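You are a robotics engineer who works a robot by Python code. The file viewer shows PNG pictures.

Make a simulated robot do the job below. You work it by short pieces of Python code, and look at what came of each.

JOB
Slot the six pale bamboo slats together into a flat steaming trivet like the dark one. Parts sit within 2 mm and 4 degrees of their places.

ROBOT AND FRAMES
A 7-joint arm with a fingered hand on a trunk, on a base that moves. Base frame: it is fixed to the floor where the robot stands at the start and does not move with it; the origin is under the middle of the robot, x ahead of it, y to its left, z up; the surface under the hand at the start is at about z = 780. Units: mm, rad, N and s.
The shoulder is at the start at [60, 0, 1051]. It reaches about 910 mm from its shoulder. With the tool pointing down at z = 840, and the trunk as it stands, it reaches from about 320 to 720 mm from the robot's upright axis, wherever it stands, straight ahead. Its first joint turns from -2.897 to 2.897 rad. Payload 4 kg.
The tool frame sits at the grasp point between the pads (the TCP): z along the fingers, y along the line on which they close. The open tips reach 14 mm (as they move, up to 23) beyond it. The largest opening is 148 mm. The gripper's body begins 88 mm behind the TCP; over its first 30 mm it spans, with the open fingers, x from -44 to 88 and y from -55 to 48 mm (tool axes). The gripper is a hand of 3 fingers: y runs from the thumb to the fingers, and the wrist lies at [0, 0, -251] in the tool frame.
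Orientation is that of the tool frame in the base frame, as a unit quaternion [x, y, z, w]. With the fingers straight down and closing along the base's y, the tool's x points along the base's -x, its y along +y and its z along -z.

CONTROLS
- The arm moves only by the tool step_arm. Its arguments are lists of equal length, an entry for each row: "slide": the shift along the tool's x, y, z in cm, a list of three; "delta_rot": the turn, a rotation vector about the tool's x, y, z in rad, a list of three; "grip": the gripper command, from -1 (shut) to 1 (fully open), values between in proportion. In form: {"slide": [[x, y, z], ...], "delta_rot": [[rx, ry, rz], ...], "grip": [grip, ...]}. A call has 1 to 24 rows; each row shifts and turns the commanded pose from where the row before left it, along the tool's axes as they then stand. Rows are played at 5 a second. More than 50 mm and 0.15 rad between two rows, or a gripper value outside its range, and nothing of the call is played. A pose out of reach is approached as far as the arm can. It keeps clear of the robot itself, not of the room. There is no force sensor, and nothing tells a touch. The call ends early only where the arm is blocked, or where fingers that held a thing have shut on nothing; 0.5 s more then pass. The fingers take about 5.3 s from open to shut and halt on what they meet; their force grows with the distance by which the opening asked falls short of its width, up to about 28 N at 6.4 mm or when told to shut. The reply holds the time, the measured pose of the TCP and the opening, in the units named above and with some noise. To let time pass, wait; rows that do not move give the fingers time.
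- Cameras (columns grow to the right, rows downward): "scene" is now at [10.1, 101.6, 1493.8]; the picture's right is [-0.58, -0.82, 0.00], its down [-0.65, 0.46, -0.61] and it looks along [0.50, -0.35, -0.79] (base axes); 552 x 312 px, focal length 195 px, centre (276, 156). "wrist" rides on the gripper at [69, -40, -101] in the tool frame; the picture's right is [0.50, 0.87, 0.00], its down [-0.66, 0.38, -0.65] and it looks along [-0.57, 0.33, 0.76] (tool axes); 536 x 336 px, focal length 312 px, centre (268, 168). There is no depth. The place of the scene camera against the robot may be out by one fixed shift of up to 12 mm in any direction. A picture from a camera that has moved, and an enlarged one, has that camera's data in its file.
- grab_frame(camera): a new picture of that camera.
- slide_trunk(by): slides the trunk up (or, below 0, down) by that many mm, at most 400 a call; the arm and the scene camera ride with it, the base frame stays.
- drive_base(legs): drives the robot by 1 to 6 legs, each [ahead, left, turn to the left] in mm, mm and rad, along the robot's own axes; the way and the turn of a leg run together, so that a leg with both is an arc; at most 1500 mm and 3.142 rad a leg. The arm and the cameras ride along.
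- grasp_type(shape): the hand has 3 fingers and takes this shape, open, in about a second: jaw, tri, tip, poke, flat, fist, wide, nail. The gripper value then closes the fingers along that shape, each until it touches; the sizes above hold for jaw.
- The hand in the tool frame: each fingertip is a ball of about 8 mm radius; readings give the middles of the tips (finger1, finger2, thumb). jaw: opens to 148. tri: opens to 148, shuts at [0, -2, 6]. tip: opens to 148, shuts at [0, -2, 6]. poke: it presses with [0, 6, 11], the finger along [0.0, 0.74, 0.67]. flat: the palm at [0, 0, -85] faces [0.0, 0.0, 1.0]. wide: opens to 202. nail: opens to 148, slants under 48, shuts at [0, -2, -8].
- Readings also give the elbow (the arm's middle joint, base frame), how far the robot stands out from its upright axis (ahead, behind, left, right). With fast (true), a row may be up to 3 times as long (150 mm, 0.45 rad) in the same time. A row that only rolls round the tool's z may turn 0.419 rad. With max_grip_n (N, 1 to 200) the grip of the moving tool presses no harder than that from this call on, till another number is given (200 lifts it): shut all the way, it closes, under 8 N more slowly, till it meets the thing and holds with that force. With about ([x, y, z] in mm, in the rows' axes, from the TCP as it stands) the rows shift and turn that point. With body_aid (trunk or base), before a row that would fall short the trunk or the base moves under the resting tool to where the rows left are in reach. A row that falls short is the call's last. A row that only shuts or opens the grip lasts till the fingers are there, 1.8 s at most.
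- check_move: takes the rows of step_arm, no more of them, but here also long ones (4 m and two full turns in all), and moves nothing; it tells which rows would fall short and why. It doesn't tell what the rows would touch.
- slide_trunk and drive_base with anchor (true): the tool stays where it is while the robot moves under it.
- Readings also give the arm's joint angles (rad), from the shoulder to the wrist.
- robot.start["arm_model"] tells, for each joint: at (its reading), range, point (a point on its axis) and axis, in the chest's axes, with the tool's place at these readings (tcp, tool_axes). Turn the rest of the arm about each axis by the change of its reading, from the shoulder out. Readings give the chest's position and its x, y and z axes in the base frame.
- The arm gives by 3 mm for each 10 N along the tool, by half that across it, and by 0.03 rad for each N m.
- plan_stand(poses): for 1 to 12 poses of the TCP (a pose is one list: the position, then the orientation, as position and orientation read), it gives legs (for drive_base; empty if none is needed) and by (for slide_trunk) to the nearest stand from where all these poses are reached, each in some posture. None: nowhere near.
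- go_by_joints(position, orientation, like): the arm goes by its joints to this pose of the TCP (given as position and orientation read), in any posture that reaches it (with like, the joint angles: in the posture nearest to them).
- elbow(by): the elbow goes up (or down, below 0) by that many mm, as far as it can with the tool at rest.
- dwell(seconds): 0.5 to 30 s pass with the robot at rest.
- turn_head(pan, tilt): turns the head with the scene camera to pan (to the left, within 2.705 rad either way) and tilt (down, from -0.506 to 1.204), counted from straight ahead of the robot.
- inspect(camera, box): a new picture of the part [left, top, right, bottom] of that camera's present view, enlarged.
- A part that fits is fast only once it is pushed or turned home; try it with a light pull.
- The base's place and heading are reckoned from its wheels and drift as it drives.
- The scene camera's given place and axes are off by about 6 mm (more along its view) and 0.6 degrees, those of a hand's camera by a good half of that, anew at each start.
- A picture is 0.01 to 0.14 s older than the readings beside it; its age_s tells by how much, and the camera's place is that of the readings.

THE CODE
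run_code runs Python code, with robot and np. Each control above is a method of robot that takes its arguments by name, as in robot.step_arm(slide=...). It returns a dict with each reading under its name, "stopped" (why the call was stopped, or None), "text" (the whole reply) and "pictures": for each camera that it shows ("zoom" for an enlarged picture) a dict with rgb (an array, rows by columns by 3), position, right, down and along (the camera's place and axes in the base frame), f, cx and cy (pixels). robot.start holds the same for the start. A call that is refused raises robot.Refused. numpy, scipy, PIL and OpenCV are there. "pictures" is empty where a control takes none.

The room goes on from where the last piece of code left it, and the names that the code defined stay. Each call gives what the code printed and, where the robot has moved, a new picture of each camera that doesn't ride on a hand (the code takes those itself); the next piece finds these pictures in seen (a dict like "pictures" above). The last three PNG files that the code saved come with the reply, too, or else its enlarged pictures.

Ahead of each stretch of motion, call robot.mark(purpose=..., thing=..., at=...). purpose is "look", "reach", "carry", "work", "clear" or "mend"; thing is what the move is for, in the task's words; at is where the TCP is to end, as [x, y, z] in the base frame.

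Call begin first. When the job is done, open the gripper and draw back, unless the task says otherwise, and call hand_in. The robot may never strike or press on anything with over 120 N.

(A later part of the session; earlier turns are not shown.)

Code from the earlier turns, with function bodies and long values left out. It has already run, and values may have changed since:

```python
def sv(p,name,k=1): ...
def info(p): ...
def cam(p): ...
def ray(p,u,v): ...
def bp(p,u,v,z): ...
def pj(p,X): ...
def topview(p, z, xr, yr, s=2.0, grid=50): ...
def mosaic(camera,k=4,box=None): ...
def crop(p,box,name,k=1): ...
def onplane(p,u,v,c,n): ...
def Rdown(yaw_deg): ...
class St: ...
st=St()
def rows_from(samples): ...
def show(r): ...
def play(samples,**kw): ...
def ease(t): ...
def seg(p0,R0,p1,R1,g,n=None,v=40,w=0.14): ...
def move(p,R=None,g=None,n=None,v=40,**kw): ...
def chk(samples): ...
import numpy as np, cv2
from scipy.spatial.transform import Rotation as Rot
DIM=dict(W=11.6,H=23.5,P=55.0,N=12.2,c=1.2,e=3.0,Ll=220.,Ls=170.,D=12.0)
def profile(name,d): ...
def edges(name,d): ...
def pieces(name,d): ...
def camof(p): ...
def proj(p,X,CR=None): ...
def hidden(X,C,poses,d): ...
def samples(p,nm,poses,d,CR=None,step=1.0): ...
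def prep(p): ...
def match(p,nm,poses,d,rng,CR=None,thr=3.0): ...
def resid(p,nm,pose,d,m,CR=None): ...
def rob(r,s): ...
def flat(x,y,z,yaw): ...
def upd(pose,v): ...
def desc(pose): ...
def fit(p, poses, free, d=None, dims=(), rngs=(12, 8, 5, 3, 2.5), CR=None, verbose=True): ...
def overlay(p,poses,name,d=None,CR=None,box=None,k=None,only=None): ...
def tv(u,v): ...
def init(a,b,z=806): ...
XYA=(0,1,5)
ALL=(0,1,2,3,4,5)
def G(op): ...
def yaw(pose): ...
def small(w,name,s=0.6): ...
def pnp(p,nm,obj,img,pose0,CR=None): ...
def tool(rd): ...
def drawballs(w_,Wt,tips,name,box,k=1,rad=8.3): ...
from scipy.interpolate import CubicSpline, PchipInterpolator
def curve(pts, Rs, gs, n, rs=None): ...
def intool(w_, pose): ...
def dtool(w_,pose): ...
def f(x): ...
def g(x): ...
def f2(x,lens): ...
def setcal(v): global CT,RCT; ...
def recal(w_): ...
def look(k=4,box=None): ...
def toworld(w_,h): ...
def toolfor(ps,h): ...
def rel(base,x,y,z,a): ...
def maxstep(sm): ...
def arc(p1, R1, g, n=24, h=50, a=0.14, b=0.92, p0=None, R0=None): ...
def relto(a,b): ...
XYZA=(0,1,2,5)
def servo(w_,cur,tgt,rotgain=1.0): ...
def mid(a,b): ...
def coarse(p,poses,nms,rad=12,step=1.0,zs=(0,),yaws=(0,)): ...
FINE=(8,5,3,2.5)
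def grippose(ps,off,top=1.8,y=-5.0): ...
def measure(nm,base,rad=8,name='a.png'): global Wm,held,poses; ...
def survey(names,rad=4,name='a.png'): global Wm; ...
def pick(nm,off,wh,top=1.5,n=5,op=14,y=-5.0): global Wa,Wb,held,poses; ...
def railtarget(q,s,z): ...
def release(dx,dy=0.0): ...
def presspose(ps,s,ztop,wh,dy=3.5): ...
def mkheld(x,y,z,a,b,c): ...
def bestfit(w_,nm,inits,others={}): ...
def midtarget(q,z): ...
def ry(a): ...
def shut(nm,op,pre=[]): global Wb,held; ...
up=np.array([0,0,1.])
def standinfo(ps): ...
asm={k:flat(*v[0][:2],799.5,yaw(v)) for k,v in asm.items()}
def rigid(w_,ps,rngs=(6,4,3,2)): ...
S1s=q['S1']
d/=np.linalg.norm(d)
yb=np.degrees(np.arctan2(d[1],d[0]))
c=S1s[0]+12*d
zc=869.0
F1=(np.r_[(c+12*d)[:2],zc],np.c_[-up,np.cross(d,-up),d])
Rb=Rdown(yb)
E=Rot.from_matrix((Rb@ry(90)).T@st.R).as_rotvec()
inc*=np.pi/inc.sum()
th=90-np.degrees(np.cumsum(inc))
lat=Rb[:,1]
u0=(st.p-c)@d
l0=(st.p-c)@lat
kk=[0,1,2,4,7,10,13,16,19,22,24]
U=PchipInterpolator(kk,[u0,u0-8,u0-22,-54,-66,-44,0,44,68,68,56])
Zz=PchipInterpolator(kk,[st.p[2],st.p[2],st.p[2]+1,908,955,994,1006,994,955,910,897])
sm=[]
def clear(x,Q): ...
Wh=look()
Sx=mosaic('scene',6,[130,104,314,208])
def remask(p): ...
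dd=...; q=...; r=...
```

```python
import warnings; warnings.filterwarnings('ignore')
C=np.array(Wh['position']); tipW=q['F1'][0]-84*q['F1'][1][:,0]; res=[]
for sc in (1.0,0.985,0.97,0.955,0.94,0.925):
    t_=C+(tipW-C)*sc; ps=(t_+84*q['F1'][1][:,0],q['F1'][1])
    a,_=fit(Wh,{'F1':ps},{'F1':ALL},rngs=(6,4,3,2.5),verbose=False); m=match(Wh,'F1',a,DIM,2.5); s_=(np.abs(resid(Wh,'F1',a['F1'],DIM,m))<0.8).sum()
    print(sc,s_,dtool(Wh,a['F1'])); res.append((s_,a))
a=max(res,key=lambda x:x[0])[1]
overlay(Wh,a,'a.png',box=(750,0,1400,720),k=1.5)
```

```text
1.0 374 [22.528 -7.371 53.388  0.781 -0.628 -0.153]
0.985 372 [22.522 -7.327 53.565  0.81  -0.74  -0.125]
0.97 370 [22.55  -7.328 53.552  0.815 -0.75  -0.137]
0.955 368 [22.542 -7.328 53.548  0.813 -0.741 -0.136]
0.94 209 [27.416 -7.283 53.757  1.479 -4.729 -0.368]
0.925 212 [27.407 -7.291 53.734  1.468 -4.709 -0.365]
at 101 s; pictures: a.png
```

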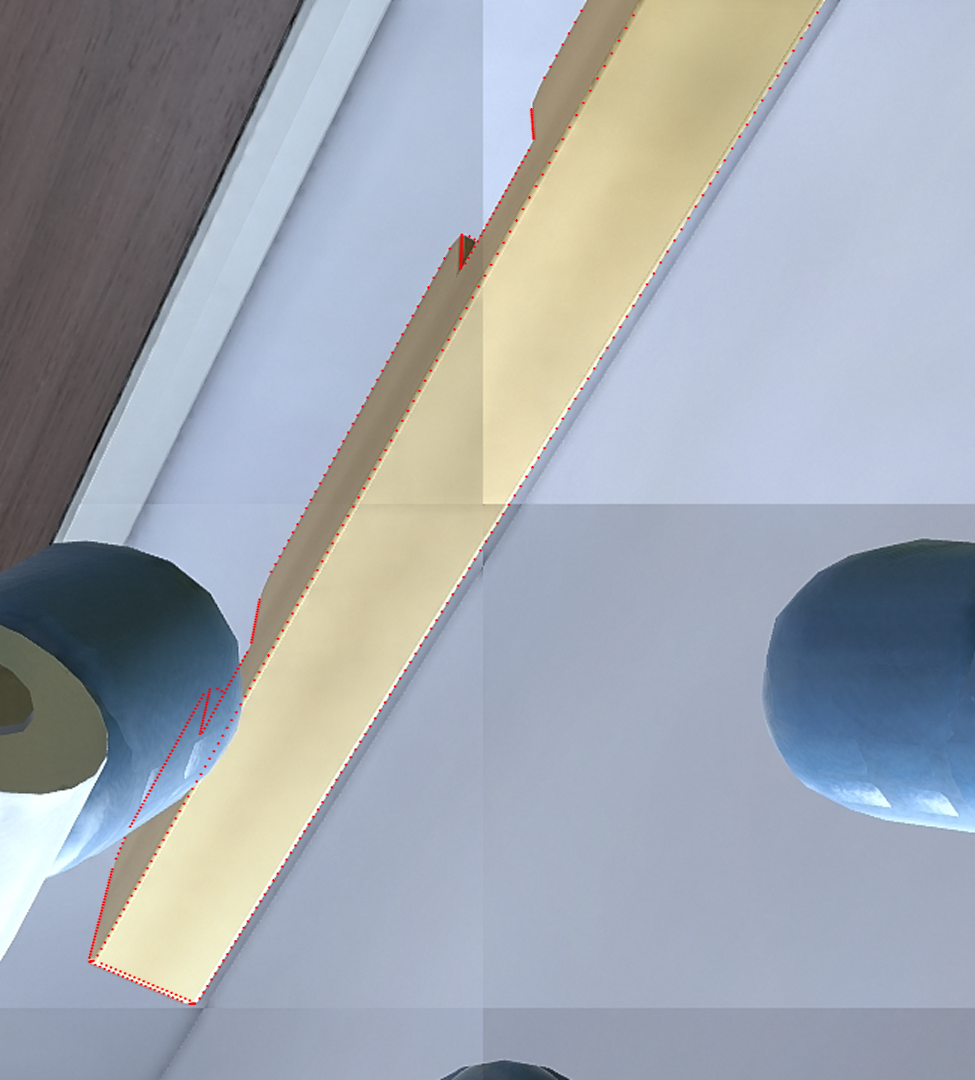

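```python
q=a; dd=dtool(Wh,q['F1'])
p=st.p+st.R@np.array([dd[0]-25.3,dd[1]-25*np.radians(dd[3])+5.3,dd[2]-2.8])
r=play(curve([st.p,p-22*st.R[:,2],p],[st.R]*3,[G(37),G(37)],7))
Wa=remask(look()); q=coarse(Wa,q,['F1'],rad=3,step=0.5,zs=(-1.5,0,1.5)); q,_=fit(Wa,q,{'F1':(0,1,2)},rngs=FINE); q,_=fit(Wa,q,{'F1':ALL},rngs=FINE); dd=dtool(Wa,q['F1']); print(dd); standinfo(q['F1'])
overlay(Wa,q,'a.png',box=(0,0,2144,1344),k=0.6)
```

```text
t 102.6 pos [476.3, -253.0, 900.6] err [-0.601  2.2    0.828] rot err(deg) [0.184 0.158 0.186] open 37.4 stopped None
  tips [[23.1, 13.2, 6.6], [-23.4, 13.4, 6.4], [-0.4, -26.8, 6.4]] joints [-0.527, 1.115, -0.326, 1.618, -0.969, 1.555, 1.052] chest [-10.8, -143.1, 1049.8] base [-11.9, -144.9, -0.001]
coarse ['F1'] [ 1.5 -0.5  0. ] 0
F1 [ 473.324 -257.038  874.753  -50.421   89.186 -131.802] n 519 med|r| 0.59
F1 [ 473.226 -256.596  874.443  -41.828   89.226 -123.608] n 510 med|r| 0.20
[25.279 -3.166  2.867  0.801 -0.621 -0.366]
centre [ 473.226 -256.596  874.443] lean deg [-0.577  0.516] foot z 786.9067883723469
at 103 s; pictures: scene, a.png
```

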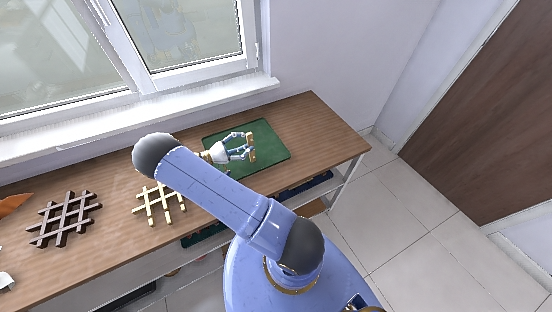

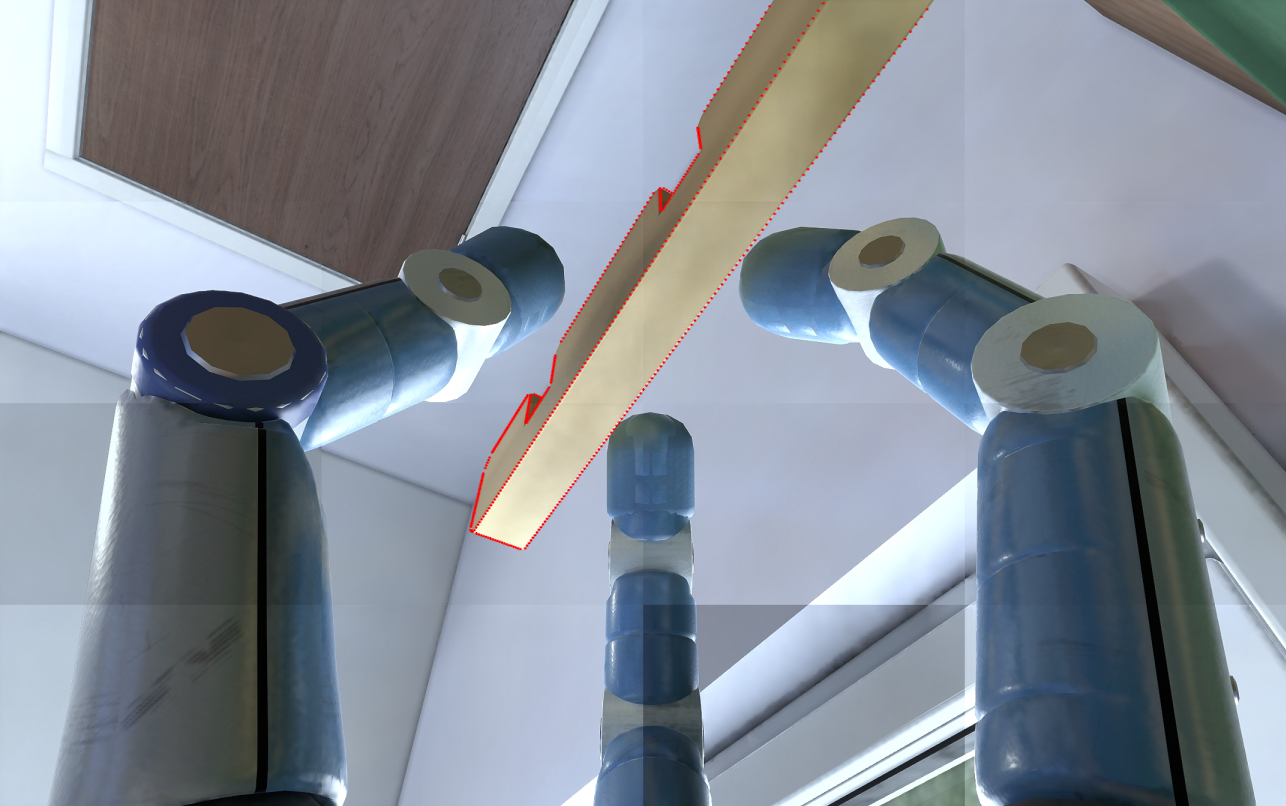

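```python
p=st.p+1.5*st.R[:,1]
r=play([(p,st.R,G(31)),(p,st.R,-1)],max_grip_n=15)
Wb=remask(look()); q=bestfit(Wb,'F1',[mkheld(25.3,y,z,0.8,b,-3) for y in (-6,-5,-4) for z,b in ((1,0.3),(2.2,0))]); held=intool(Wb,q['F1']); standinfo(q['F1'])
overlay(Wb,q,'a.png',box=(0,0,2144,1344),k=0.6)
```

```text
t 104.9 pos [478.5, -252.5, 900.3] err [0.116 2.928 0.528] rot err(deg) [0.237 0.097 0.011] open 15.4 stopped None
  tips [[8.9, 5.5, 3.1], [-2.8, 4.7, 3.4], [0.3, -17.0, 4.4]] joints [-0.527, 1.117, -0.326, 1.611, -0.969, 1.557, 1.049] chest [-10.8, -143.1, 1049.8] base [-11.9, -144.9, -0.001]
score 365 held [25.096 -4.765  1.777  0.489 -1.291 -3.072]
centre [ 473.402 -255.266  874.546] lean deg [-0.223  1.104] foot z 787.0852370135563
at 105 s; pictures: scene, a.png
```

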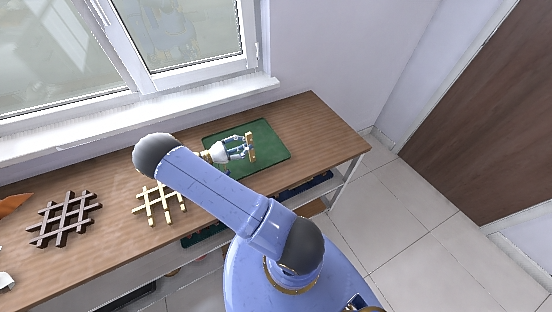

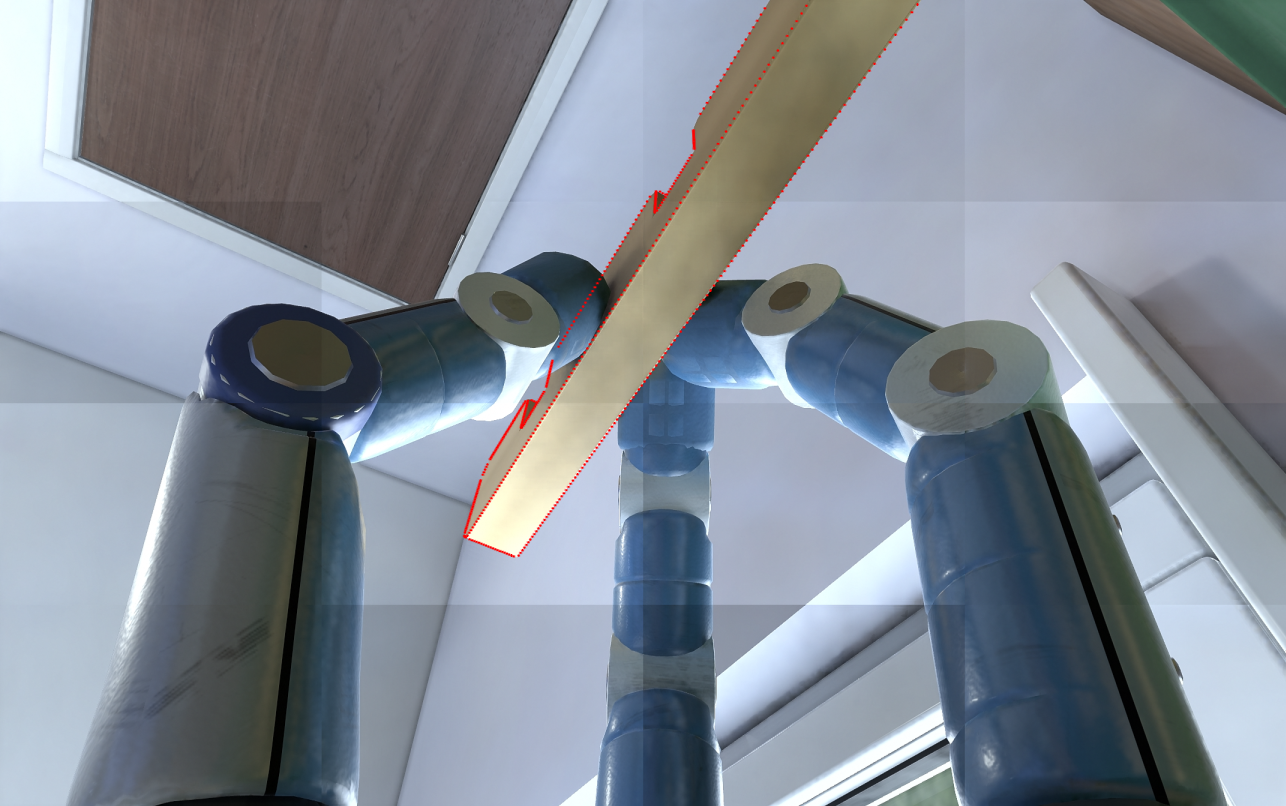

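```python
poses=dict(asm); B=list(asm)
p,R=toolfor(railtarget(poses,55,34),held); p=p+[-2,-3,0]; print(p)
rv=Rot.from_matrix(st.R.T@R).as_rotvec(); A_,_=edges('F1',DIM); Vh=A_@held[1].T+held[0]
z0=(Vh@st.R.T)[:,2].min()+st.p[2]; z1=(Vh@R.T)[:,2].min()+p[2]; sm=[]; n=22
zf=PchipInterpolator([0,0.045,0.14,0.35,0.75,1],[z0,z0+6,z0+25,828,828,z1])
for k in range(1,n+1):
    t=k/n; u=ease(np.clip((t-0.07)/0.8,0,1)); Q=st.R@Rot.from_rotvec(rv*u).as_matrix(); x=st.p+(p-st.p)*ease(np.clip((t-0.09)/0.87,0,1))
    x[2]=zf(t)-(Vh@Q.T)[:,2].min(); sm.append((x,Q,-1))
print(np.array([s[0][2] for s in sm]).round(),maxstep(sm),chk(sm))
robot.mark(purpose='carry',thing='last slat (front rail)',at=(p-[0,0,27]).tolist())
r=play(sm)
Wm=look(); d=dtool(Wb,q['F1'])
q=bestfit(Wm,'F1',[held]+[mkheld(d[0],d[1]+y,d[2]+z,d[3],d[4]+b,d[5]) for y in (0,-1) for z,b in ((0.6,-0.8),(1.2,-1.6),(2,-2.6))],{k:poses[k] for k in B}); held=intool(Wm,q['F1'])
q,a=measure('F1',B)
print(desc(relto(railtarget(q,55,0),q['F1'])))
```

```text
[450.518  90.292 834.443]
[906. 915. 925. 931. 936. 940. 940. 937. 933. 926. 919. 910. 901. 891. 882. 873. 865. 856. 848. 844. 839. 834.] (np.float64(25.567099778656114), np.float64(0.11986185653308454)) every row is in reach
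fingertips at the last pose, as now bent (base frame): [[457.0, 100.0, 832.0], [455.0, 89.0, 831.0], [434.0, 94.0, 831.0]]
t 109.8 pos [450.5, 94.4, 834.8] err [-0.018  4.108  0.357] rot err(deg) [-0.02  -0.07   0.111] open 15.4 stopped None
  tips [[8.9, 5.5, 3.1], [-2.8, 4.7, 3.4], [0.3, -17.0, 4.4]] joints [-0.342, 0.649, 0.213, 1.765, -0.113, 0.773, 0.703] chest [-10.9, -143.2, 1050.1] base [-11.9, -144.9, -0.001]
score 382 held [25.32  -5.501  1.656 -0.666 -1.363 -2.839]
coarse ['L0', 'S2', 'S3', 'S4', 'S5'] [-1.6 -4.   0. ] 0
L0 [503.315 108.864 799.518  83.497   0.      0.   ] n 342 med|r| 0.23
S2 [503.468 108.997 799.494 174.359   0.      0.   ] n 598 med|r| 0.34
S3 [487.382 165.744 800.563 174.296   0.      0.   ] n 178 med|r| 0.26
S4 [558.254 103.46  799.392  83.525   0.      0.   ] n 304 med|r| 0.48
S5 [497.249  54.504 799.684 174.558   0.      0.   ] n 179 med|r| 0.30
F1 [447.679 117.947 833.715  84.681   0.07    0.175] n 408 med|r| 0.15
held [25.323 -5.503  1.651 -0.666 -1.361 -2.841]
 rel S2 [ 0.149 -0.137 -0.024 90.862  0.     0.   ]
 rel S3 [54.709 22.273  1.045 90.799  0.     0.   ]
 rel S4 [  0.852 -55.198  -0.125   0.028   0.      0.   ]
 rel S5 [-54.697  -0.129   0.166  91.061   0.      0.   ]
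 rel F1 [ 2.723 56.307 34.197  1.184  0.07   0.175]
 rel6 S2 [ 0.196 -0.181 -0.014 90.831 -0.452  0.301]
 rel6 S3 [54.593 31.514  1.028 90.78  -0.188  0.154]
 rel6 S4 [  0.826 -55.123  -0.533  -0.01    0.029  -0.166]
 rel6 S5 [-54.722  -0.119   0.085  90.882  -0.446   0.927]
 rel6 F1 [ 2.8   55.968 34.618  1.143  0.118  0.653]
[  2.61  -10.071  33.592  -4.59    0.07    0.175]
at 110 s; pictures: scene, a.png
```

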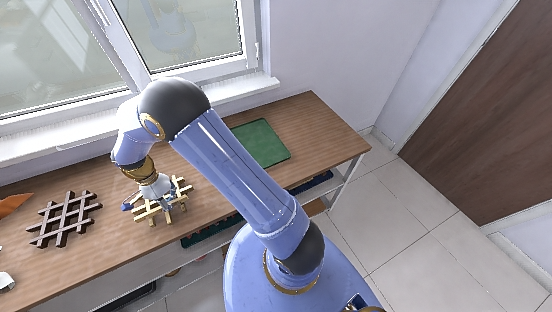

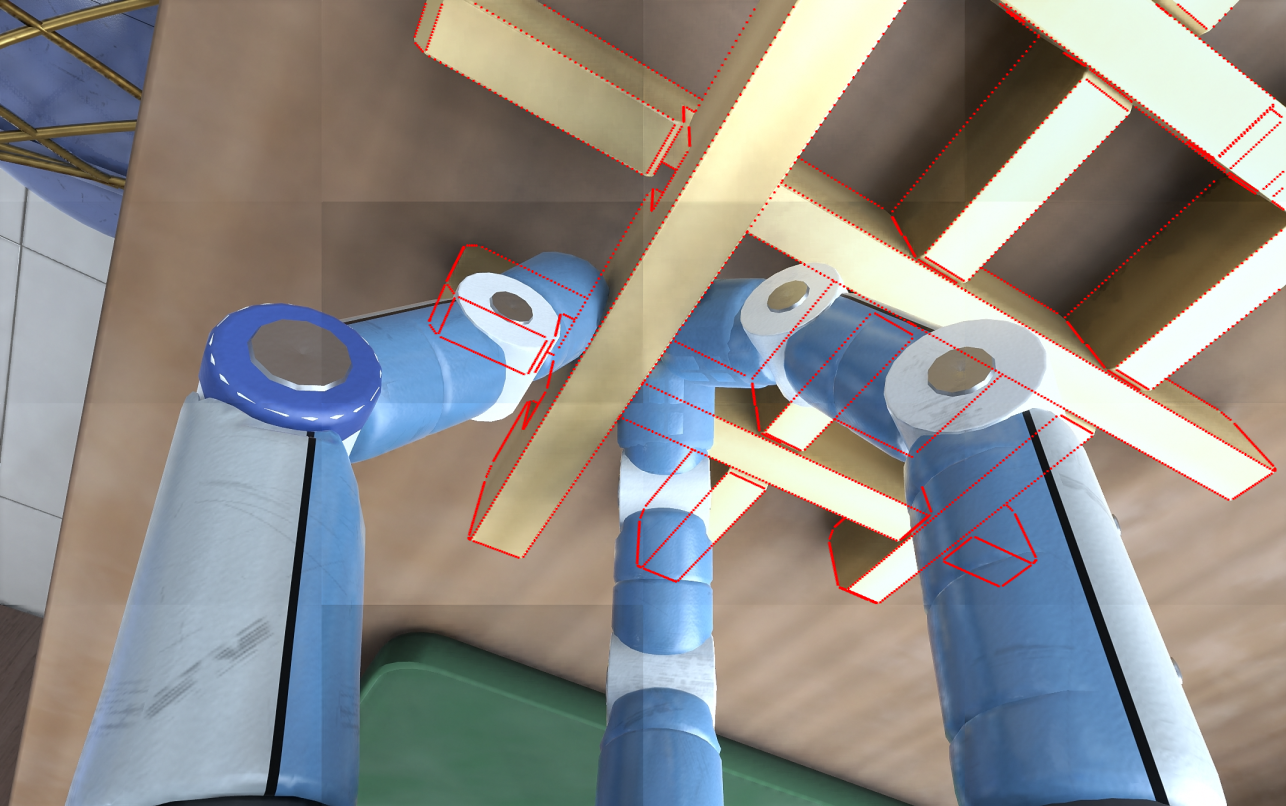

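```python
B=['L0','S2','S4','S5']
def ftarget(q,z):
    c=rel(q['S2'],55,0,z,0)[0]; return flat(*c,(yaw(q['L0'])+yaw(q['S4']))/2)
p,R=servo(Wm,q['F1'],ftarget(q,15.8))
r=play(curve([st.p,p+[0,0,11],p],[st.R,R,R],st.g,6))
q,a=measure('F1',B,rad=3)
e=desc(relto(ftarget(q,0),q['F1'])); print(e)
if abs(e[0])<1 and abs(e[1])<1 and abs(e[3])<0.6:
    sm=[]
    for z,s in ((13,0),(11,0.1),(9,0.4),(7,0.9)):
        p,R=servo(Wm,q['F1'],rel(ftarget(q,z),s,0,0,0)); sm.append((p,R,st.g))
    robot.mark(purpose='work',thing='last slat into its notches',at=p.tolist())
    r=play(sm)
    q,a=measure('F1',B,rad=3)
```

```text
t 111.6 pos [450.1, 88.8, 815.9] err [-0.944  2.105 -0.106] rot err(deg) [-0.181  0.218 -0.095] open 15.3 stopped None
  tips [[8.9, 5.5, 3.1], [-2.8, 4.7, 3.4], [0.3, -17.0, 4.4]] joints [-0.346, 0.681, 0.199, 1.777, -0.115, 0.728, 0.717] chest [-10.8, -143.1, 1050.1] base [-11.9, -144.9, -0.001]
coarse ['L0', 'S2', 'S4', 'S5'] [ 0.6 -0.6  0. ] 0
L0 [503.891 108.145 799.418  83.464   0.      0.   ] n 360 med|r| 0.25
S2 [503.988 108.14  799.389 174.752   0.      0.   ] n 513 med|r| 0.45
S4 [559.046 102.855 799.097  83.451   0.      0.   ] n 253 med|r| 0.47
S5 [497.728  53.325 799.091 174.785   0.      0.   ] n 195 med|r| 0.49
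F1 [448.509 113.326 814.902  82.727  -0.104   0.455] n 369 med|r| 0.11
held [25.129 -5.274  1.618  0.015 -1.108 -2.671]
 rel S2 [ 0.006 -0.097 -0.03  91.288  0.     0.   ]
 rel S4 [  1.022 -55.399  -0.321  -0.014   0.      0.   ]
 rel S5 [-55.165  -0.117  -0.327  91.321   0.      0.   ]
 rel F1 [-1.156 55.612 15.484 -0.738 -0.104  0.455]
 rel6 S2 [ 0.038 -0.102  0.021 91.294 -0.421  0.227]
 rel6 S4 [  1.026 -55.443  -0.706  -0.117   0.114  -0.348]
 rel6 S5 [-54.887  -0.114  -0.031  91.267  -0.436   0.827]
 rel6 F1 [-1.206 55.53  15.831 -0.704 -0.144  0.786]
[ 0.073  0.722 15.513 -0.731 -0.104  0.455]
at 112 s; pictures: scene, a.png
```

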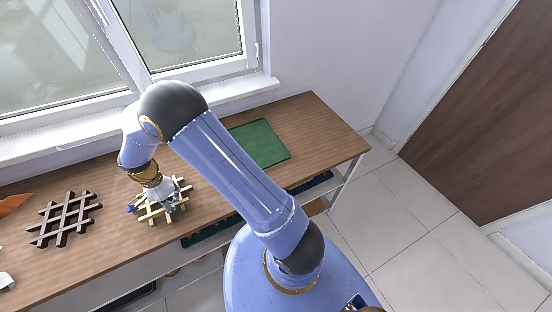

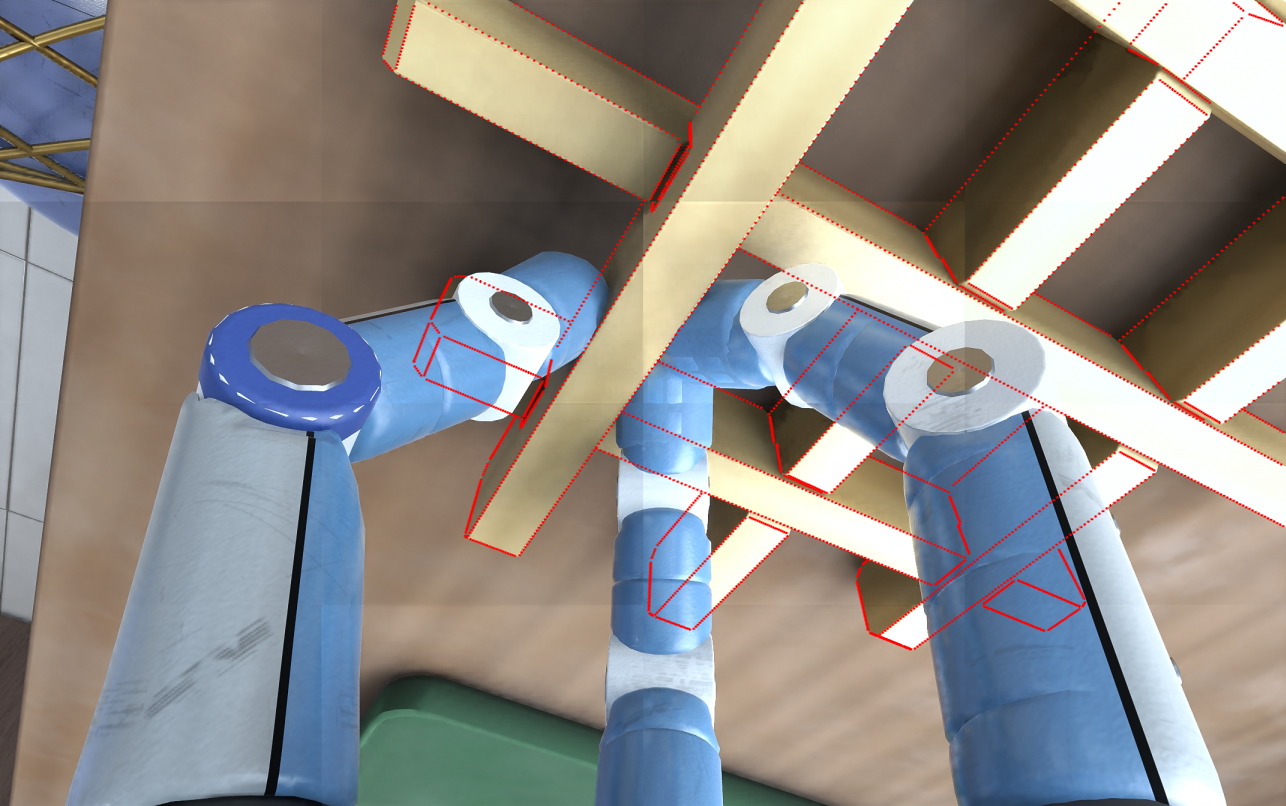

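```python
sm=[]
for z,s in ((14.5,0.1),(12.8,0.1),(11,0.3),(9,0.8),(7,1.4)):
    p,R=servo(Wm,q['F1'],rel(ftarget(q,z),s,0,0,-0.25)); sm.append((p,R,st.g))
robot.mark(purpose='work',thing='last slat into its notches',at=p.tolist())
r=play(sm)
q,a=measure('F1',B,rad=3)
```

```text
t 113.0 pos [452.3, 89.4, 809.4] err [0.179 1.449 1.819] rot err(deg) [ 0.044  0.242 -0.098] open 15.3 stopped None
  tips [[8.9, 5.5, 3.1], [-4.6, 5.6, 3.8], [0.3, -17.0, 4.4]] joints [-0.351, 0.696, 0.195, 1.777, -0.122, 0.705, 0.717] chest [-10.9, -143.1, 1050.1] base [-11.9, -144.9, -0.001]
coarse ['L0', 'S2', 'S4', 'S5'] [ 0.6 -0.3  0. ] 0
L0 [504.592 108.028 799.276  83.726   0.      0.   ] n 333 med|r| 0.37
S2 [504.469 108.194 799.289 174.042   0.      0.   ] n 495 med|r| 0.49
S4 [559.561 102.449 799.073  83.65    0.      0.   ] n 234 med|r| 0.30
S5 [498.448  53.282 799.031 174.061   0.      0.   ] n 224 med|r| 0.52
F1 [449.817 114.165 807.418  83.415  -0.271   0.027] n 309 med|r| 0.10
held [25.117 -5.401  1.582 -0.269 -1.022 -2.607]
 rel S2 [ 0.151  0.14   0.013 90.315  0.     0.   ]
 rel S4 [  0.461 -55.249  -0.203  -0.076   0.      0.   ]
 rel S5 [-55.09    0.125  -0.245  90.334   0.      0.   ]
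 rel F1 [ 0.115 55.117  8.142 -0.311 -0.271  0.027]
 rel6 S2 [ 0.268 -0.073  0.036 90.146 -0.522  0.501]
 rel6 S4 [  0.351 -55.315  -0.766  -0.282   0.281  -0.258]
 rel6 S5 [-54.73    0.185   0.108  90.098  -0.521   1.082]
 rel6 F1 [ 0.29  54.907  8.391 -0.451 -0.082  0.462]
at 113 s; pictures: scene, a.png
```

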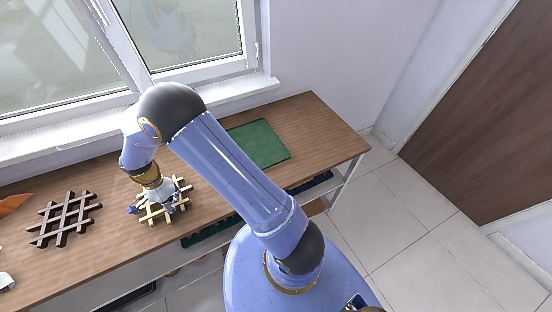

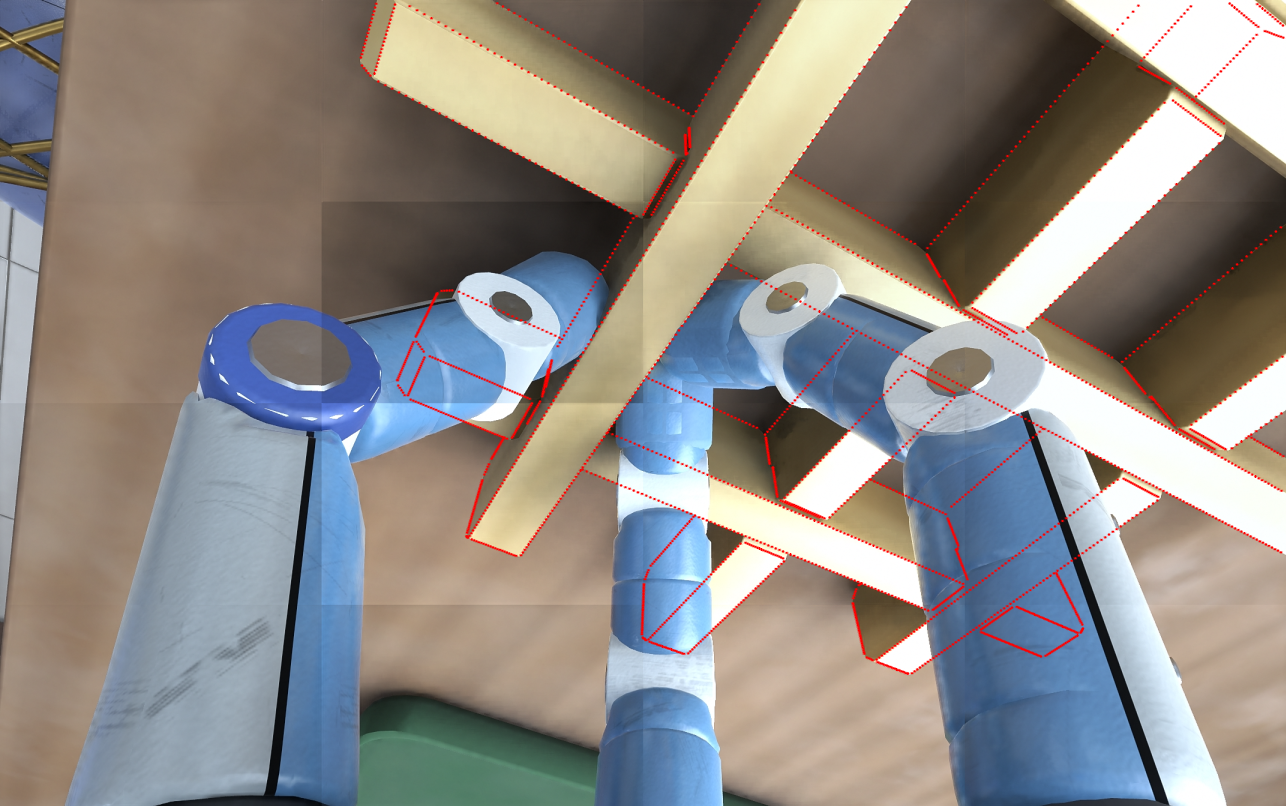

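```python
p0=st.p.copy(); R=st.R
robot.mark(purpose='clear',thing='last slat',at=(p0+[0,0,22]).tolist())
r=play([(p0,R,-1),(p0,R,G(19)),(p0,R,G(23.5)),(p0+[0,0,2],R,G(27))]+[(p0+[0,0,z],R,G(27)) for z in (7,15,22)],max_grip_n=3)
Wm=look(); q={k:poses[k] for k in B}; q=coarse(Wm,q,B,rad=8,step=0.8,zs=(-1,1)); q,_=fit(Wm,q,{k:XYZA for k in B},rngs=(14,)+FINE,verbose=False)
q['F1']=ftarget(q,0); q=coarse(Wm,q,['F1'],rad=0.5,step=0.5,zs=np.arange(0,12,0.5))
q,_=fit(Wm,q,{**{k:XYZA for k in B},'F1':ALL},rngs=FINE); poses.update(q)
for k in q: print(k,desc(relto(q['L0'],q[k])))
overlay(Wm,q,'a.png',box=(0,0,2144,1344),k=0.6)
```

```text
t 115.3 pos [452.6, 88.9, 830.6] err [0.479 0.949 1.019] rot err(deg) [ 0.206  0.232 -0.101] open 26.4 stopped None
  tips [[17.2, 11.2, 5.3], [-19.2, 11.4, 6.2], [-0.7, -21.0, 6.8]] joints [-0.342, 0.649, 0.202, 1.778, -0.112, 0.75, 0.709] chest [-10.7, -143.1, 1050.1] base [-11.9, -144.9, -0.001]
coarse ['L0', 'S2', 'S4', 'S5'] [ 0.8 -0.  -1. ] 0
coarse ['F1'] [0. 0. 0.] 0
L0 [504.307 107.962 799.136  83.935   0.      0.   ] n 384 med|r| 0.26
S2 [504.394 108.08  799.134 174.912   0.      0.   ] n 509 med|r| 0.38
S4 [559.362 103.134 798.773  83.829   0.      0.   ] n 313 med|r| 0.40
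S5 [498.533  53.428 799.066 175.032   0.      0.   ] n 351 med|r| 0.63
F1 [449.478 113.284 799.599  83.9     0.056   0.147] n 350 med|r| 0.12
L0 [0. 0. 0. 0. 0. 0.]
S2 [ 0.126 -0.074 -0.002 90.978  0.     0.   ]
S4 [  1.016 -55.257  -0.363  -0.105   0.      0.   ]
S5 [-54.839  -0.021  -0.069  91.098   0.      0.   ]
F1 [-0.501 55.084  0.463 -0.035  0.056  0.147]
at 115 s; pictures: scene, a.png
```

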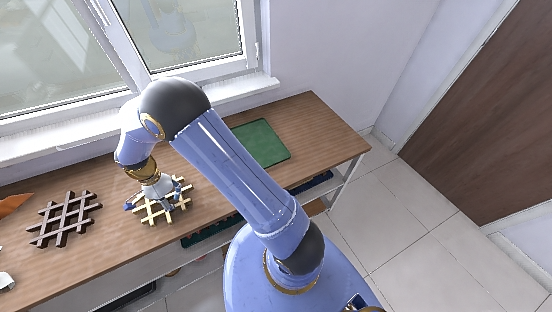

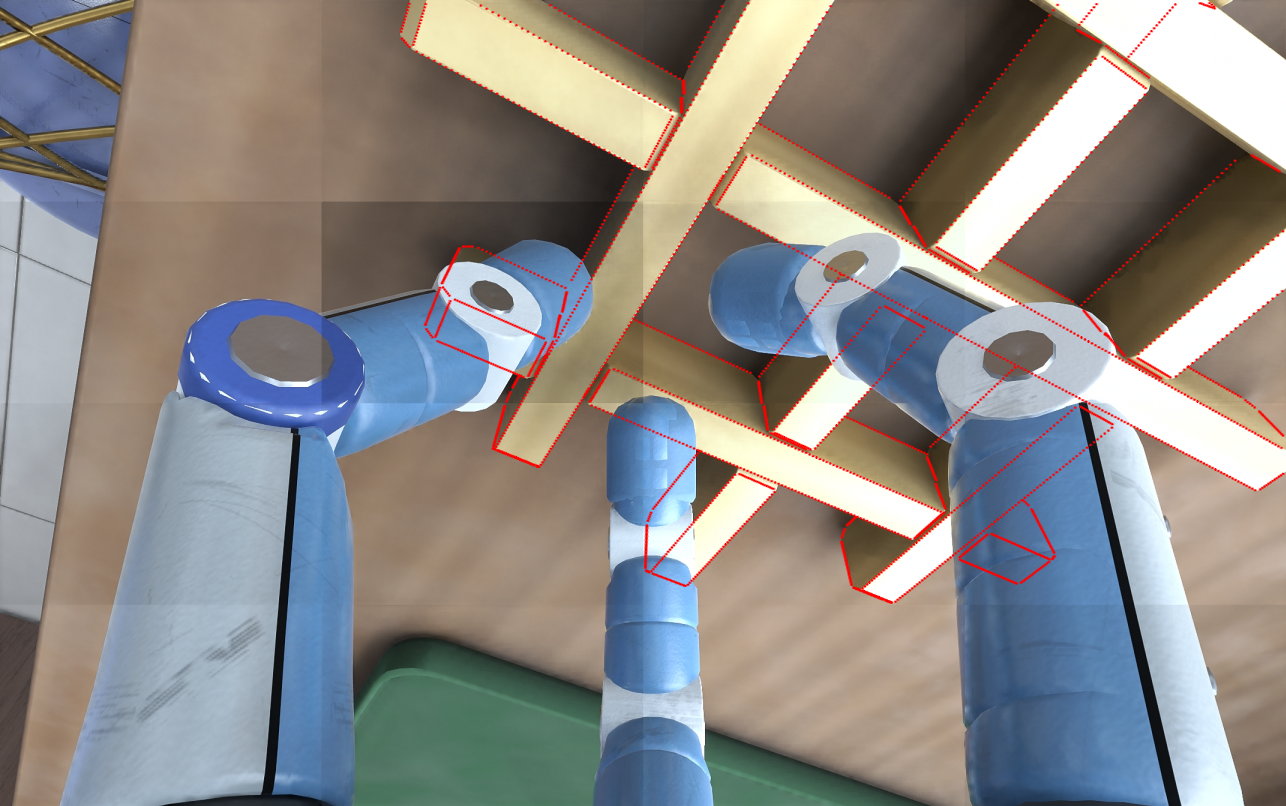

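```python
pp,R=presspose(q['F1'],0,799.5,Wm,dy=3.0); ax=q['L0'][1][:,0]
robot.mark(purpose='work',thing='press last slat home',at=pp.tolist())
r=play(seg(st.p,st.R,pp+[0,0,7],R,-1,6)+[(pp+[0,0,z]+s*ax,R,-1) for z,s in ((3,0),(0,0.4),(-2,0.9),(-3,1.0))],max_grip_n=15)
B2=B+['F1']
q=survey(B2,rad=4)
```

```text
t 117.7 pos [447.8, 115.7, 819.5] err [1.306 1.188 5.016] rot err(deg) [ 0.008  0.162 -0.238] open 0.1 stopped None
  tips [[7.5, 4.3, 6.1], [-5.7, 3.6, 6.4], [0.3, -6.6, 5.9]] joints [-0.449, 0.681, 0.166, 1.758, -0.159, 0.721, 0.801] chest [-11.3, -143.7, 1050.2] base [-11.9, -144.9, -0.001]
coarse ['L0', 'S2', 'S4', 'S5', 'F1'] [-0.8 -0.  -2. ] 0
L0 [503.575 108.141 797.461  83.969   0.      0.   ] n 349 med|r| 0.35
S2 [503.639 108.076 797.044 174.923   0.      0.   ] n 395 med|r| 0.50
S4 [559.289 102.653 796.663  83.793   0.      0.   ] n 281 med|r| 0.49
S5 [497.8    53.904 797.573 174.877   0.      0.   ] n 235 med|r| 0.43
F1 [448.762 113.505 797.522  83.907   0.      0.   ] n 304 med|r| 0.19
 rel S2 [-0.058 -0.071 -0.418 90.954  0.     0.   ]
 rel S4 [  0.396 -55.983  -0.798  -0.176   0.      0.   ]
 rel S5 [-54.544   0.044   0.111  90.908   0.      0.   ]
 rel F1 [-0.425 55.073  0.06  -0.062  0.     0.   ]
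at 118 s; pictures: scene, a.png
```

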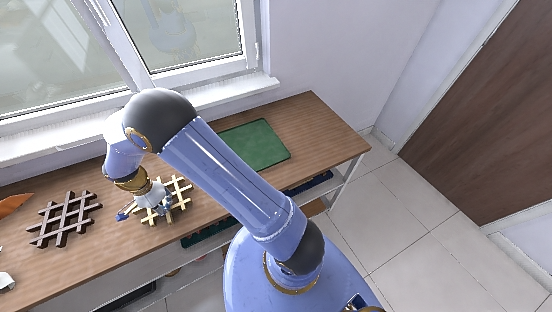

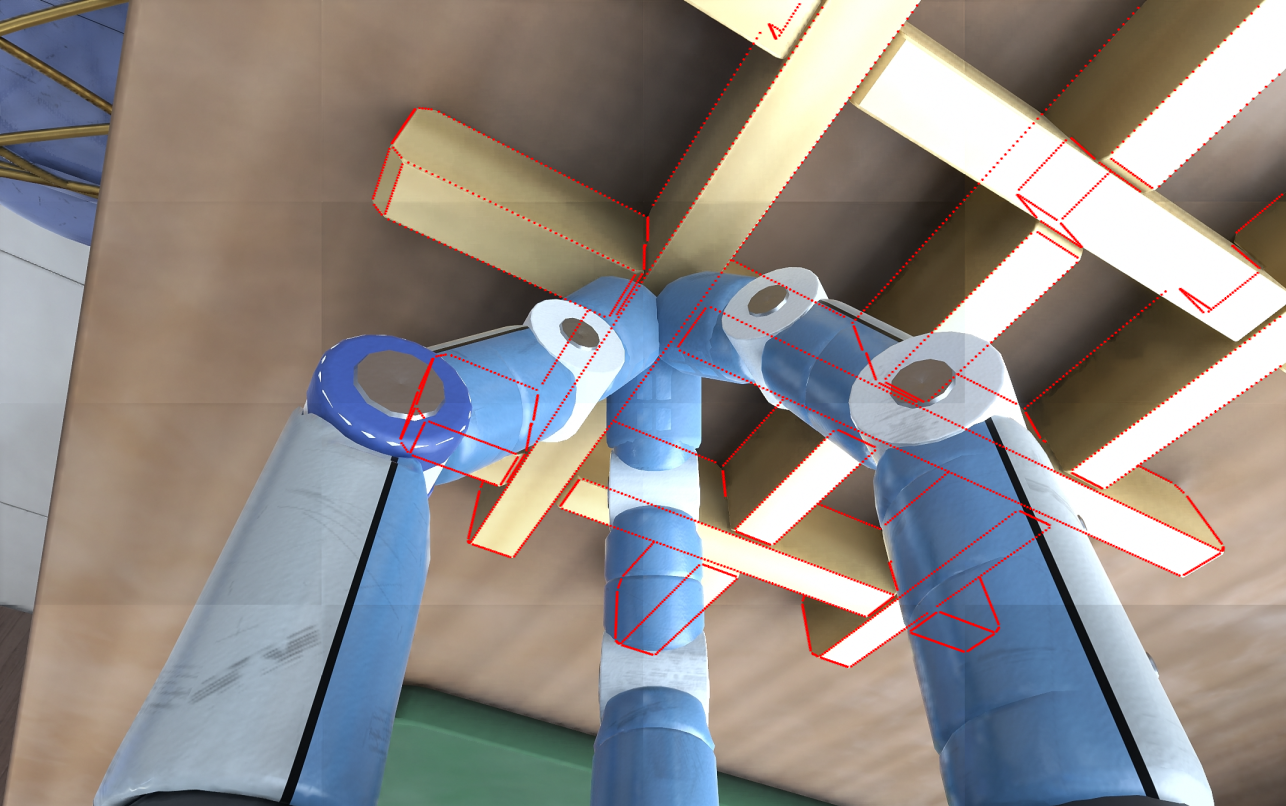

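```python
pe=np.array([440,175,1000.]); R=st.R
robot.mark(purpose='clear',thing='finished trivet',at=pe.tolist())
sm=[(st.p+[0,0,5],R,-1),(st.p+[0,0,15],R,-1)]+curve([st.p+[0,0,15],st.p+[-1,8,70],pe],[R,R,R],1.0,14)+[(pe,R,1.0)]
r=play(sm)
poses['S3']=rel(poses['L0'],55,0,0,91); poses['L0'][0][2]=799.5
names6=['L0','S2','S3','S4','S5','F1']
q=survey(names6,rad=8)
q={k:flat(*v[0][:2],q['L0'][0][2],yaw(v)) for k,v in q.items()}
for _ in range(2):
    q=rigid(Wm,q); q,_=fit(Wm,q,{k:XYA for k in q},rngs=(3,2),verbose=False)
q,_=fit(Wm,q,{k:ALL for k in q},rngs=(3,2),verbose=False)
for k in q: print(k,desc(relto(q['L0'],q[k])))
small(Wm,'a.png',0.6)
Sx=mosaic('scene',6,[20,156,204,260]); sv(Sx,'b.png',1)
```

```text
t 121.3 pos [441.1, 176.3, 1002.3] err [1.1 1.3 2.3] rot err(deg) [-0.069  0.247 -0.153] open 146.7 stopped None
  tips [[71.0, 41.4, 6.3], [-71.7, 40.7, 6.3], [0.4, -81.6, 5.9]] joints [-0.536, 0.503, 0.213, 1.429, -0.106, 1.227, 0.86] chest [-10.8, -143.1, 1050.1] base [-11.9, -144.9, -0.001]
coarse ['L0', 'S2', 'S3', 'S4', 'S5', 'F1'] [-0.  -0.8 -2. ] 0
L0 [503.148 107.479 798.5    83.957   0.      0.   ] n 847 med|r| 0.19
S2 [503.129 107.61  798.519 174.877   0.      0.   ] n 825 med|r| 0.34
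S3 [508.996 162.321 798.615 174.86    0.      0.   ] n 833 med|r| 0.25
S4 [558.057 102.66  798.33   83.823   0.      0.   ] n 734 med|r| 0.26
S5 [497.266  52.944 798.486 174.927   0.      0.   ] n 839 med|r| 0.35
F1 [448.199 113.068 799.434  83.897   0.      0.   ] n 567 med|r| 0.14
 rel S2 [ 0.128  0.033  0.019 90.92   0.     0.   ]
 rel S3 [55.152 -0.042  0.115 90.902  0.     0.   ]
 rel S4 [  0.988 -55.111  -0.17   -0.134   0.      0.   ]
 rel S5 [-54.851   0.108  -0.014  90.97    0.      0.   ]
 rel F1 [-0.227 55.232  0.935 -0.06   0.     0.   ]
[503.225 107.42  798.34   83.943   0.073   0.048] 0.37685783811049567
[503.196 107.462 798.376  83.937   0.089   0.003] 0.32161997190814184
L0 [0. 0. 0. 0. 0. 0.]
S2 [ 0.164 -0.016 -0.063 90.935 -0.147  0.546]
S3 [55.162 -0.101  0.059 90.882 -0.263  0.178]
S4 [  0.976 -55.065  -0.37   -0.136   0.028  -0.266]
S5 [-54.712   0.089   0.089  90.936  -0.26    0.849]
F1 [-0.132 55.266  1.683 -0.015 -0.32   0.299]
at 121 s; pictures: scene, a.png, b.png
```

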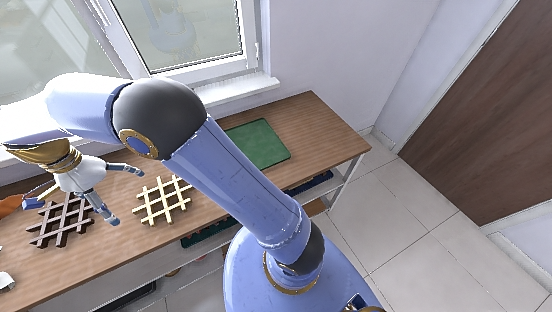

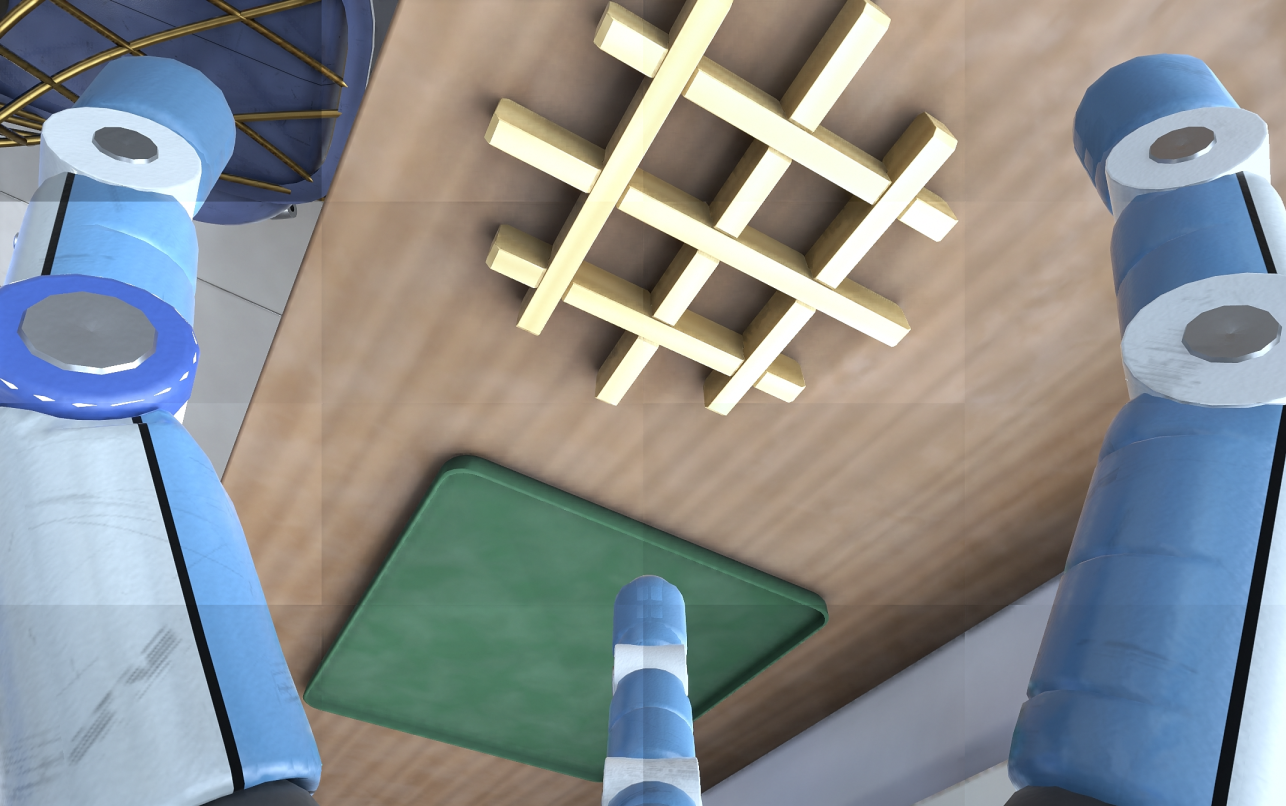

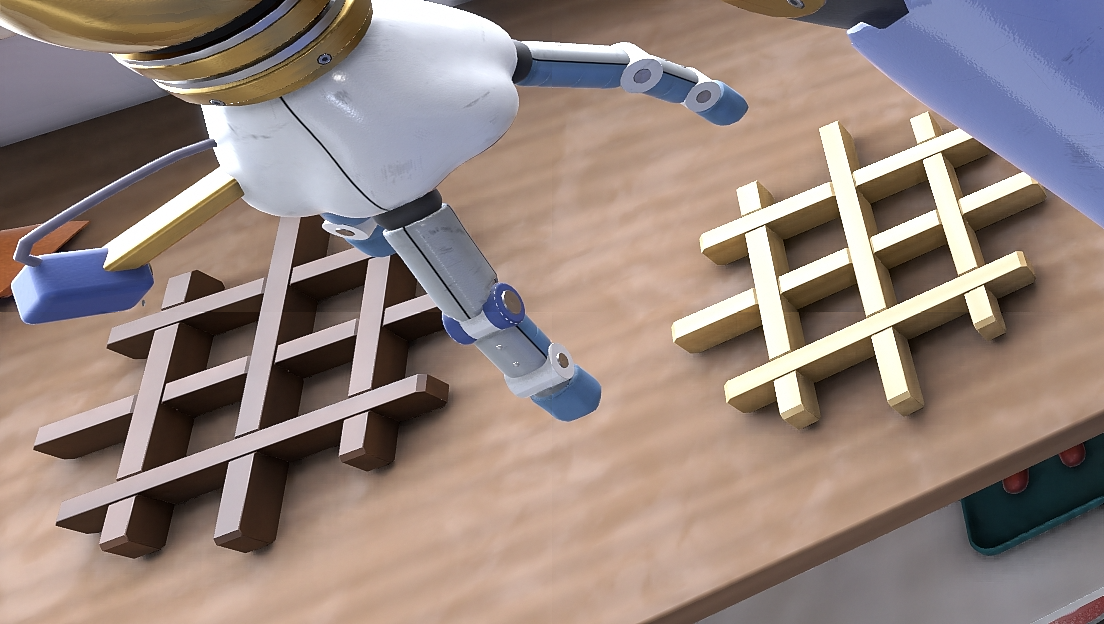

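```python
Sy=mosaic('scene',6,[120,175,212,227])
qq={k:flat(*v[0][:2],799.5,yaw(v)) for k,v in q.items()}
qq=coarse(Sy,qq,names6,rad=30,step=1.0)
qq=rigid(Sy,qq,rngs=(3,2,1.5))
a,_=fit(Sy,qq,{k:(2,3,4) if k=='F1' else (2,) for k in qq},rngs=(2,1.5),verbose=False)
for k in a: print(k,desc(relto(a['L0'],a[k])))
crop(Sy,(40,0,480,312),'a.png',3)
```

```text
coarse ['L0', 'S2', 'S3', 'S4', 'S5', 'F1'] [18. 15.  0.] 0
[511.792 118.934 812.366  84.531  -0.508  -0.019] 0.27261490392753296
L0 [0. 0. 0. 0. 0. 0.]
S2 [ 0.165 -0.016  0.149 90.935  0.     0.   ]
S3 [55.162 -0.1    0.018 90.882  0.     0.   ]
S4 [  0.976 -55.066  -0.035  -0.136   0.     -0.   ]
S5 [-54.713   0.09   -0.073  90.936   0.      0.   ]
F1 [-0.132 55.272  0.082 -0.006  0.012 -0.801]
at 121 s; pictures: a.png
```

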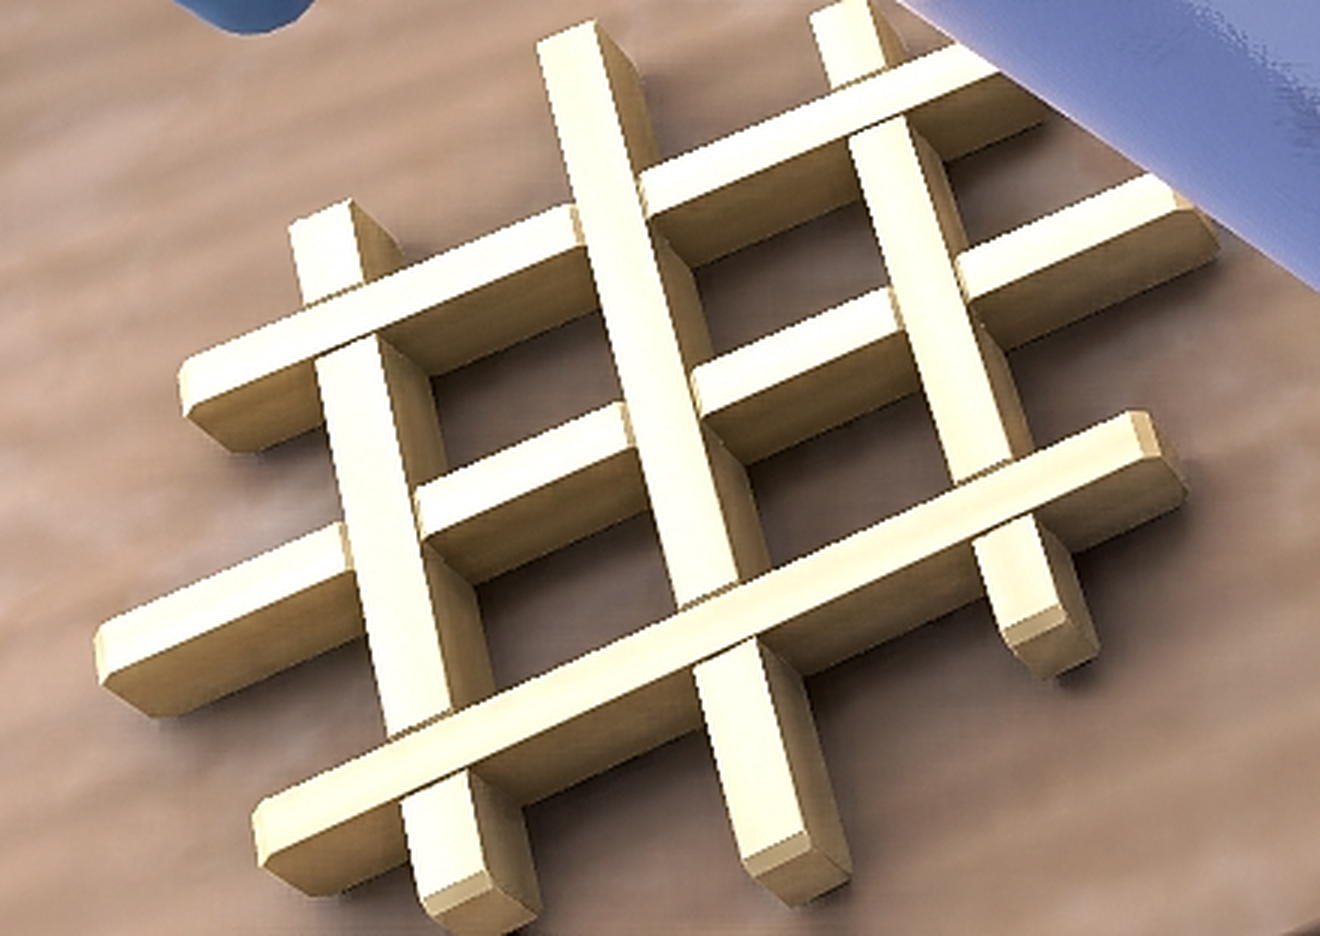

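Request:
hand_in()

```text
Handed in.
```

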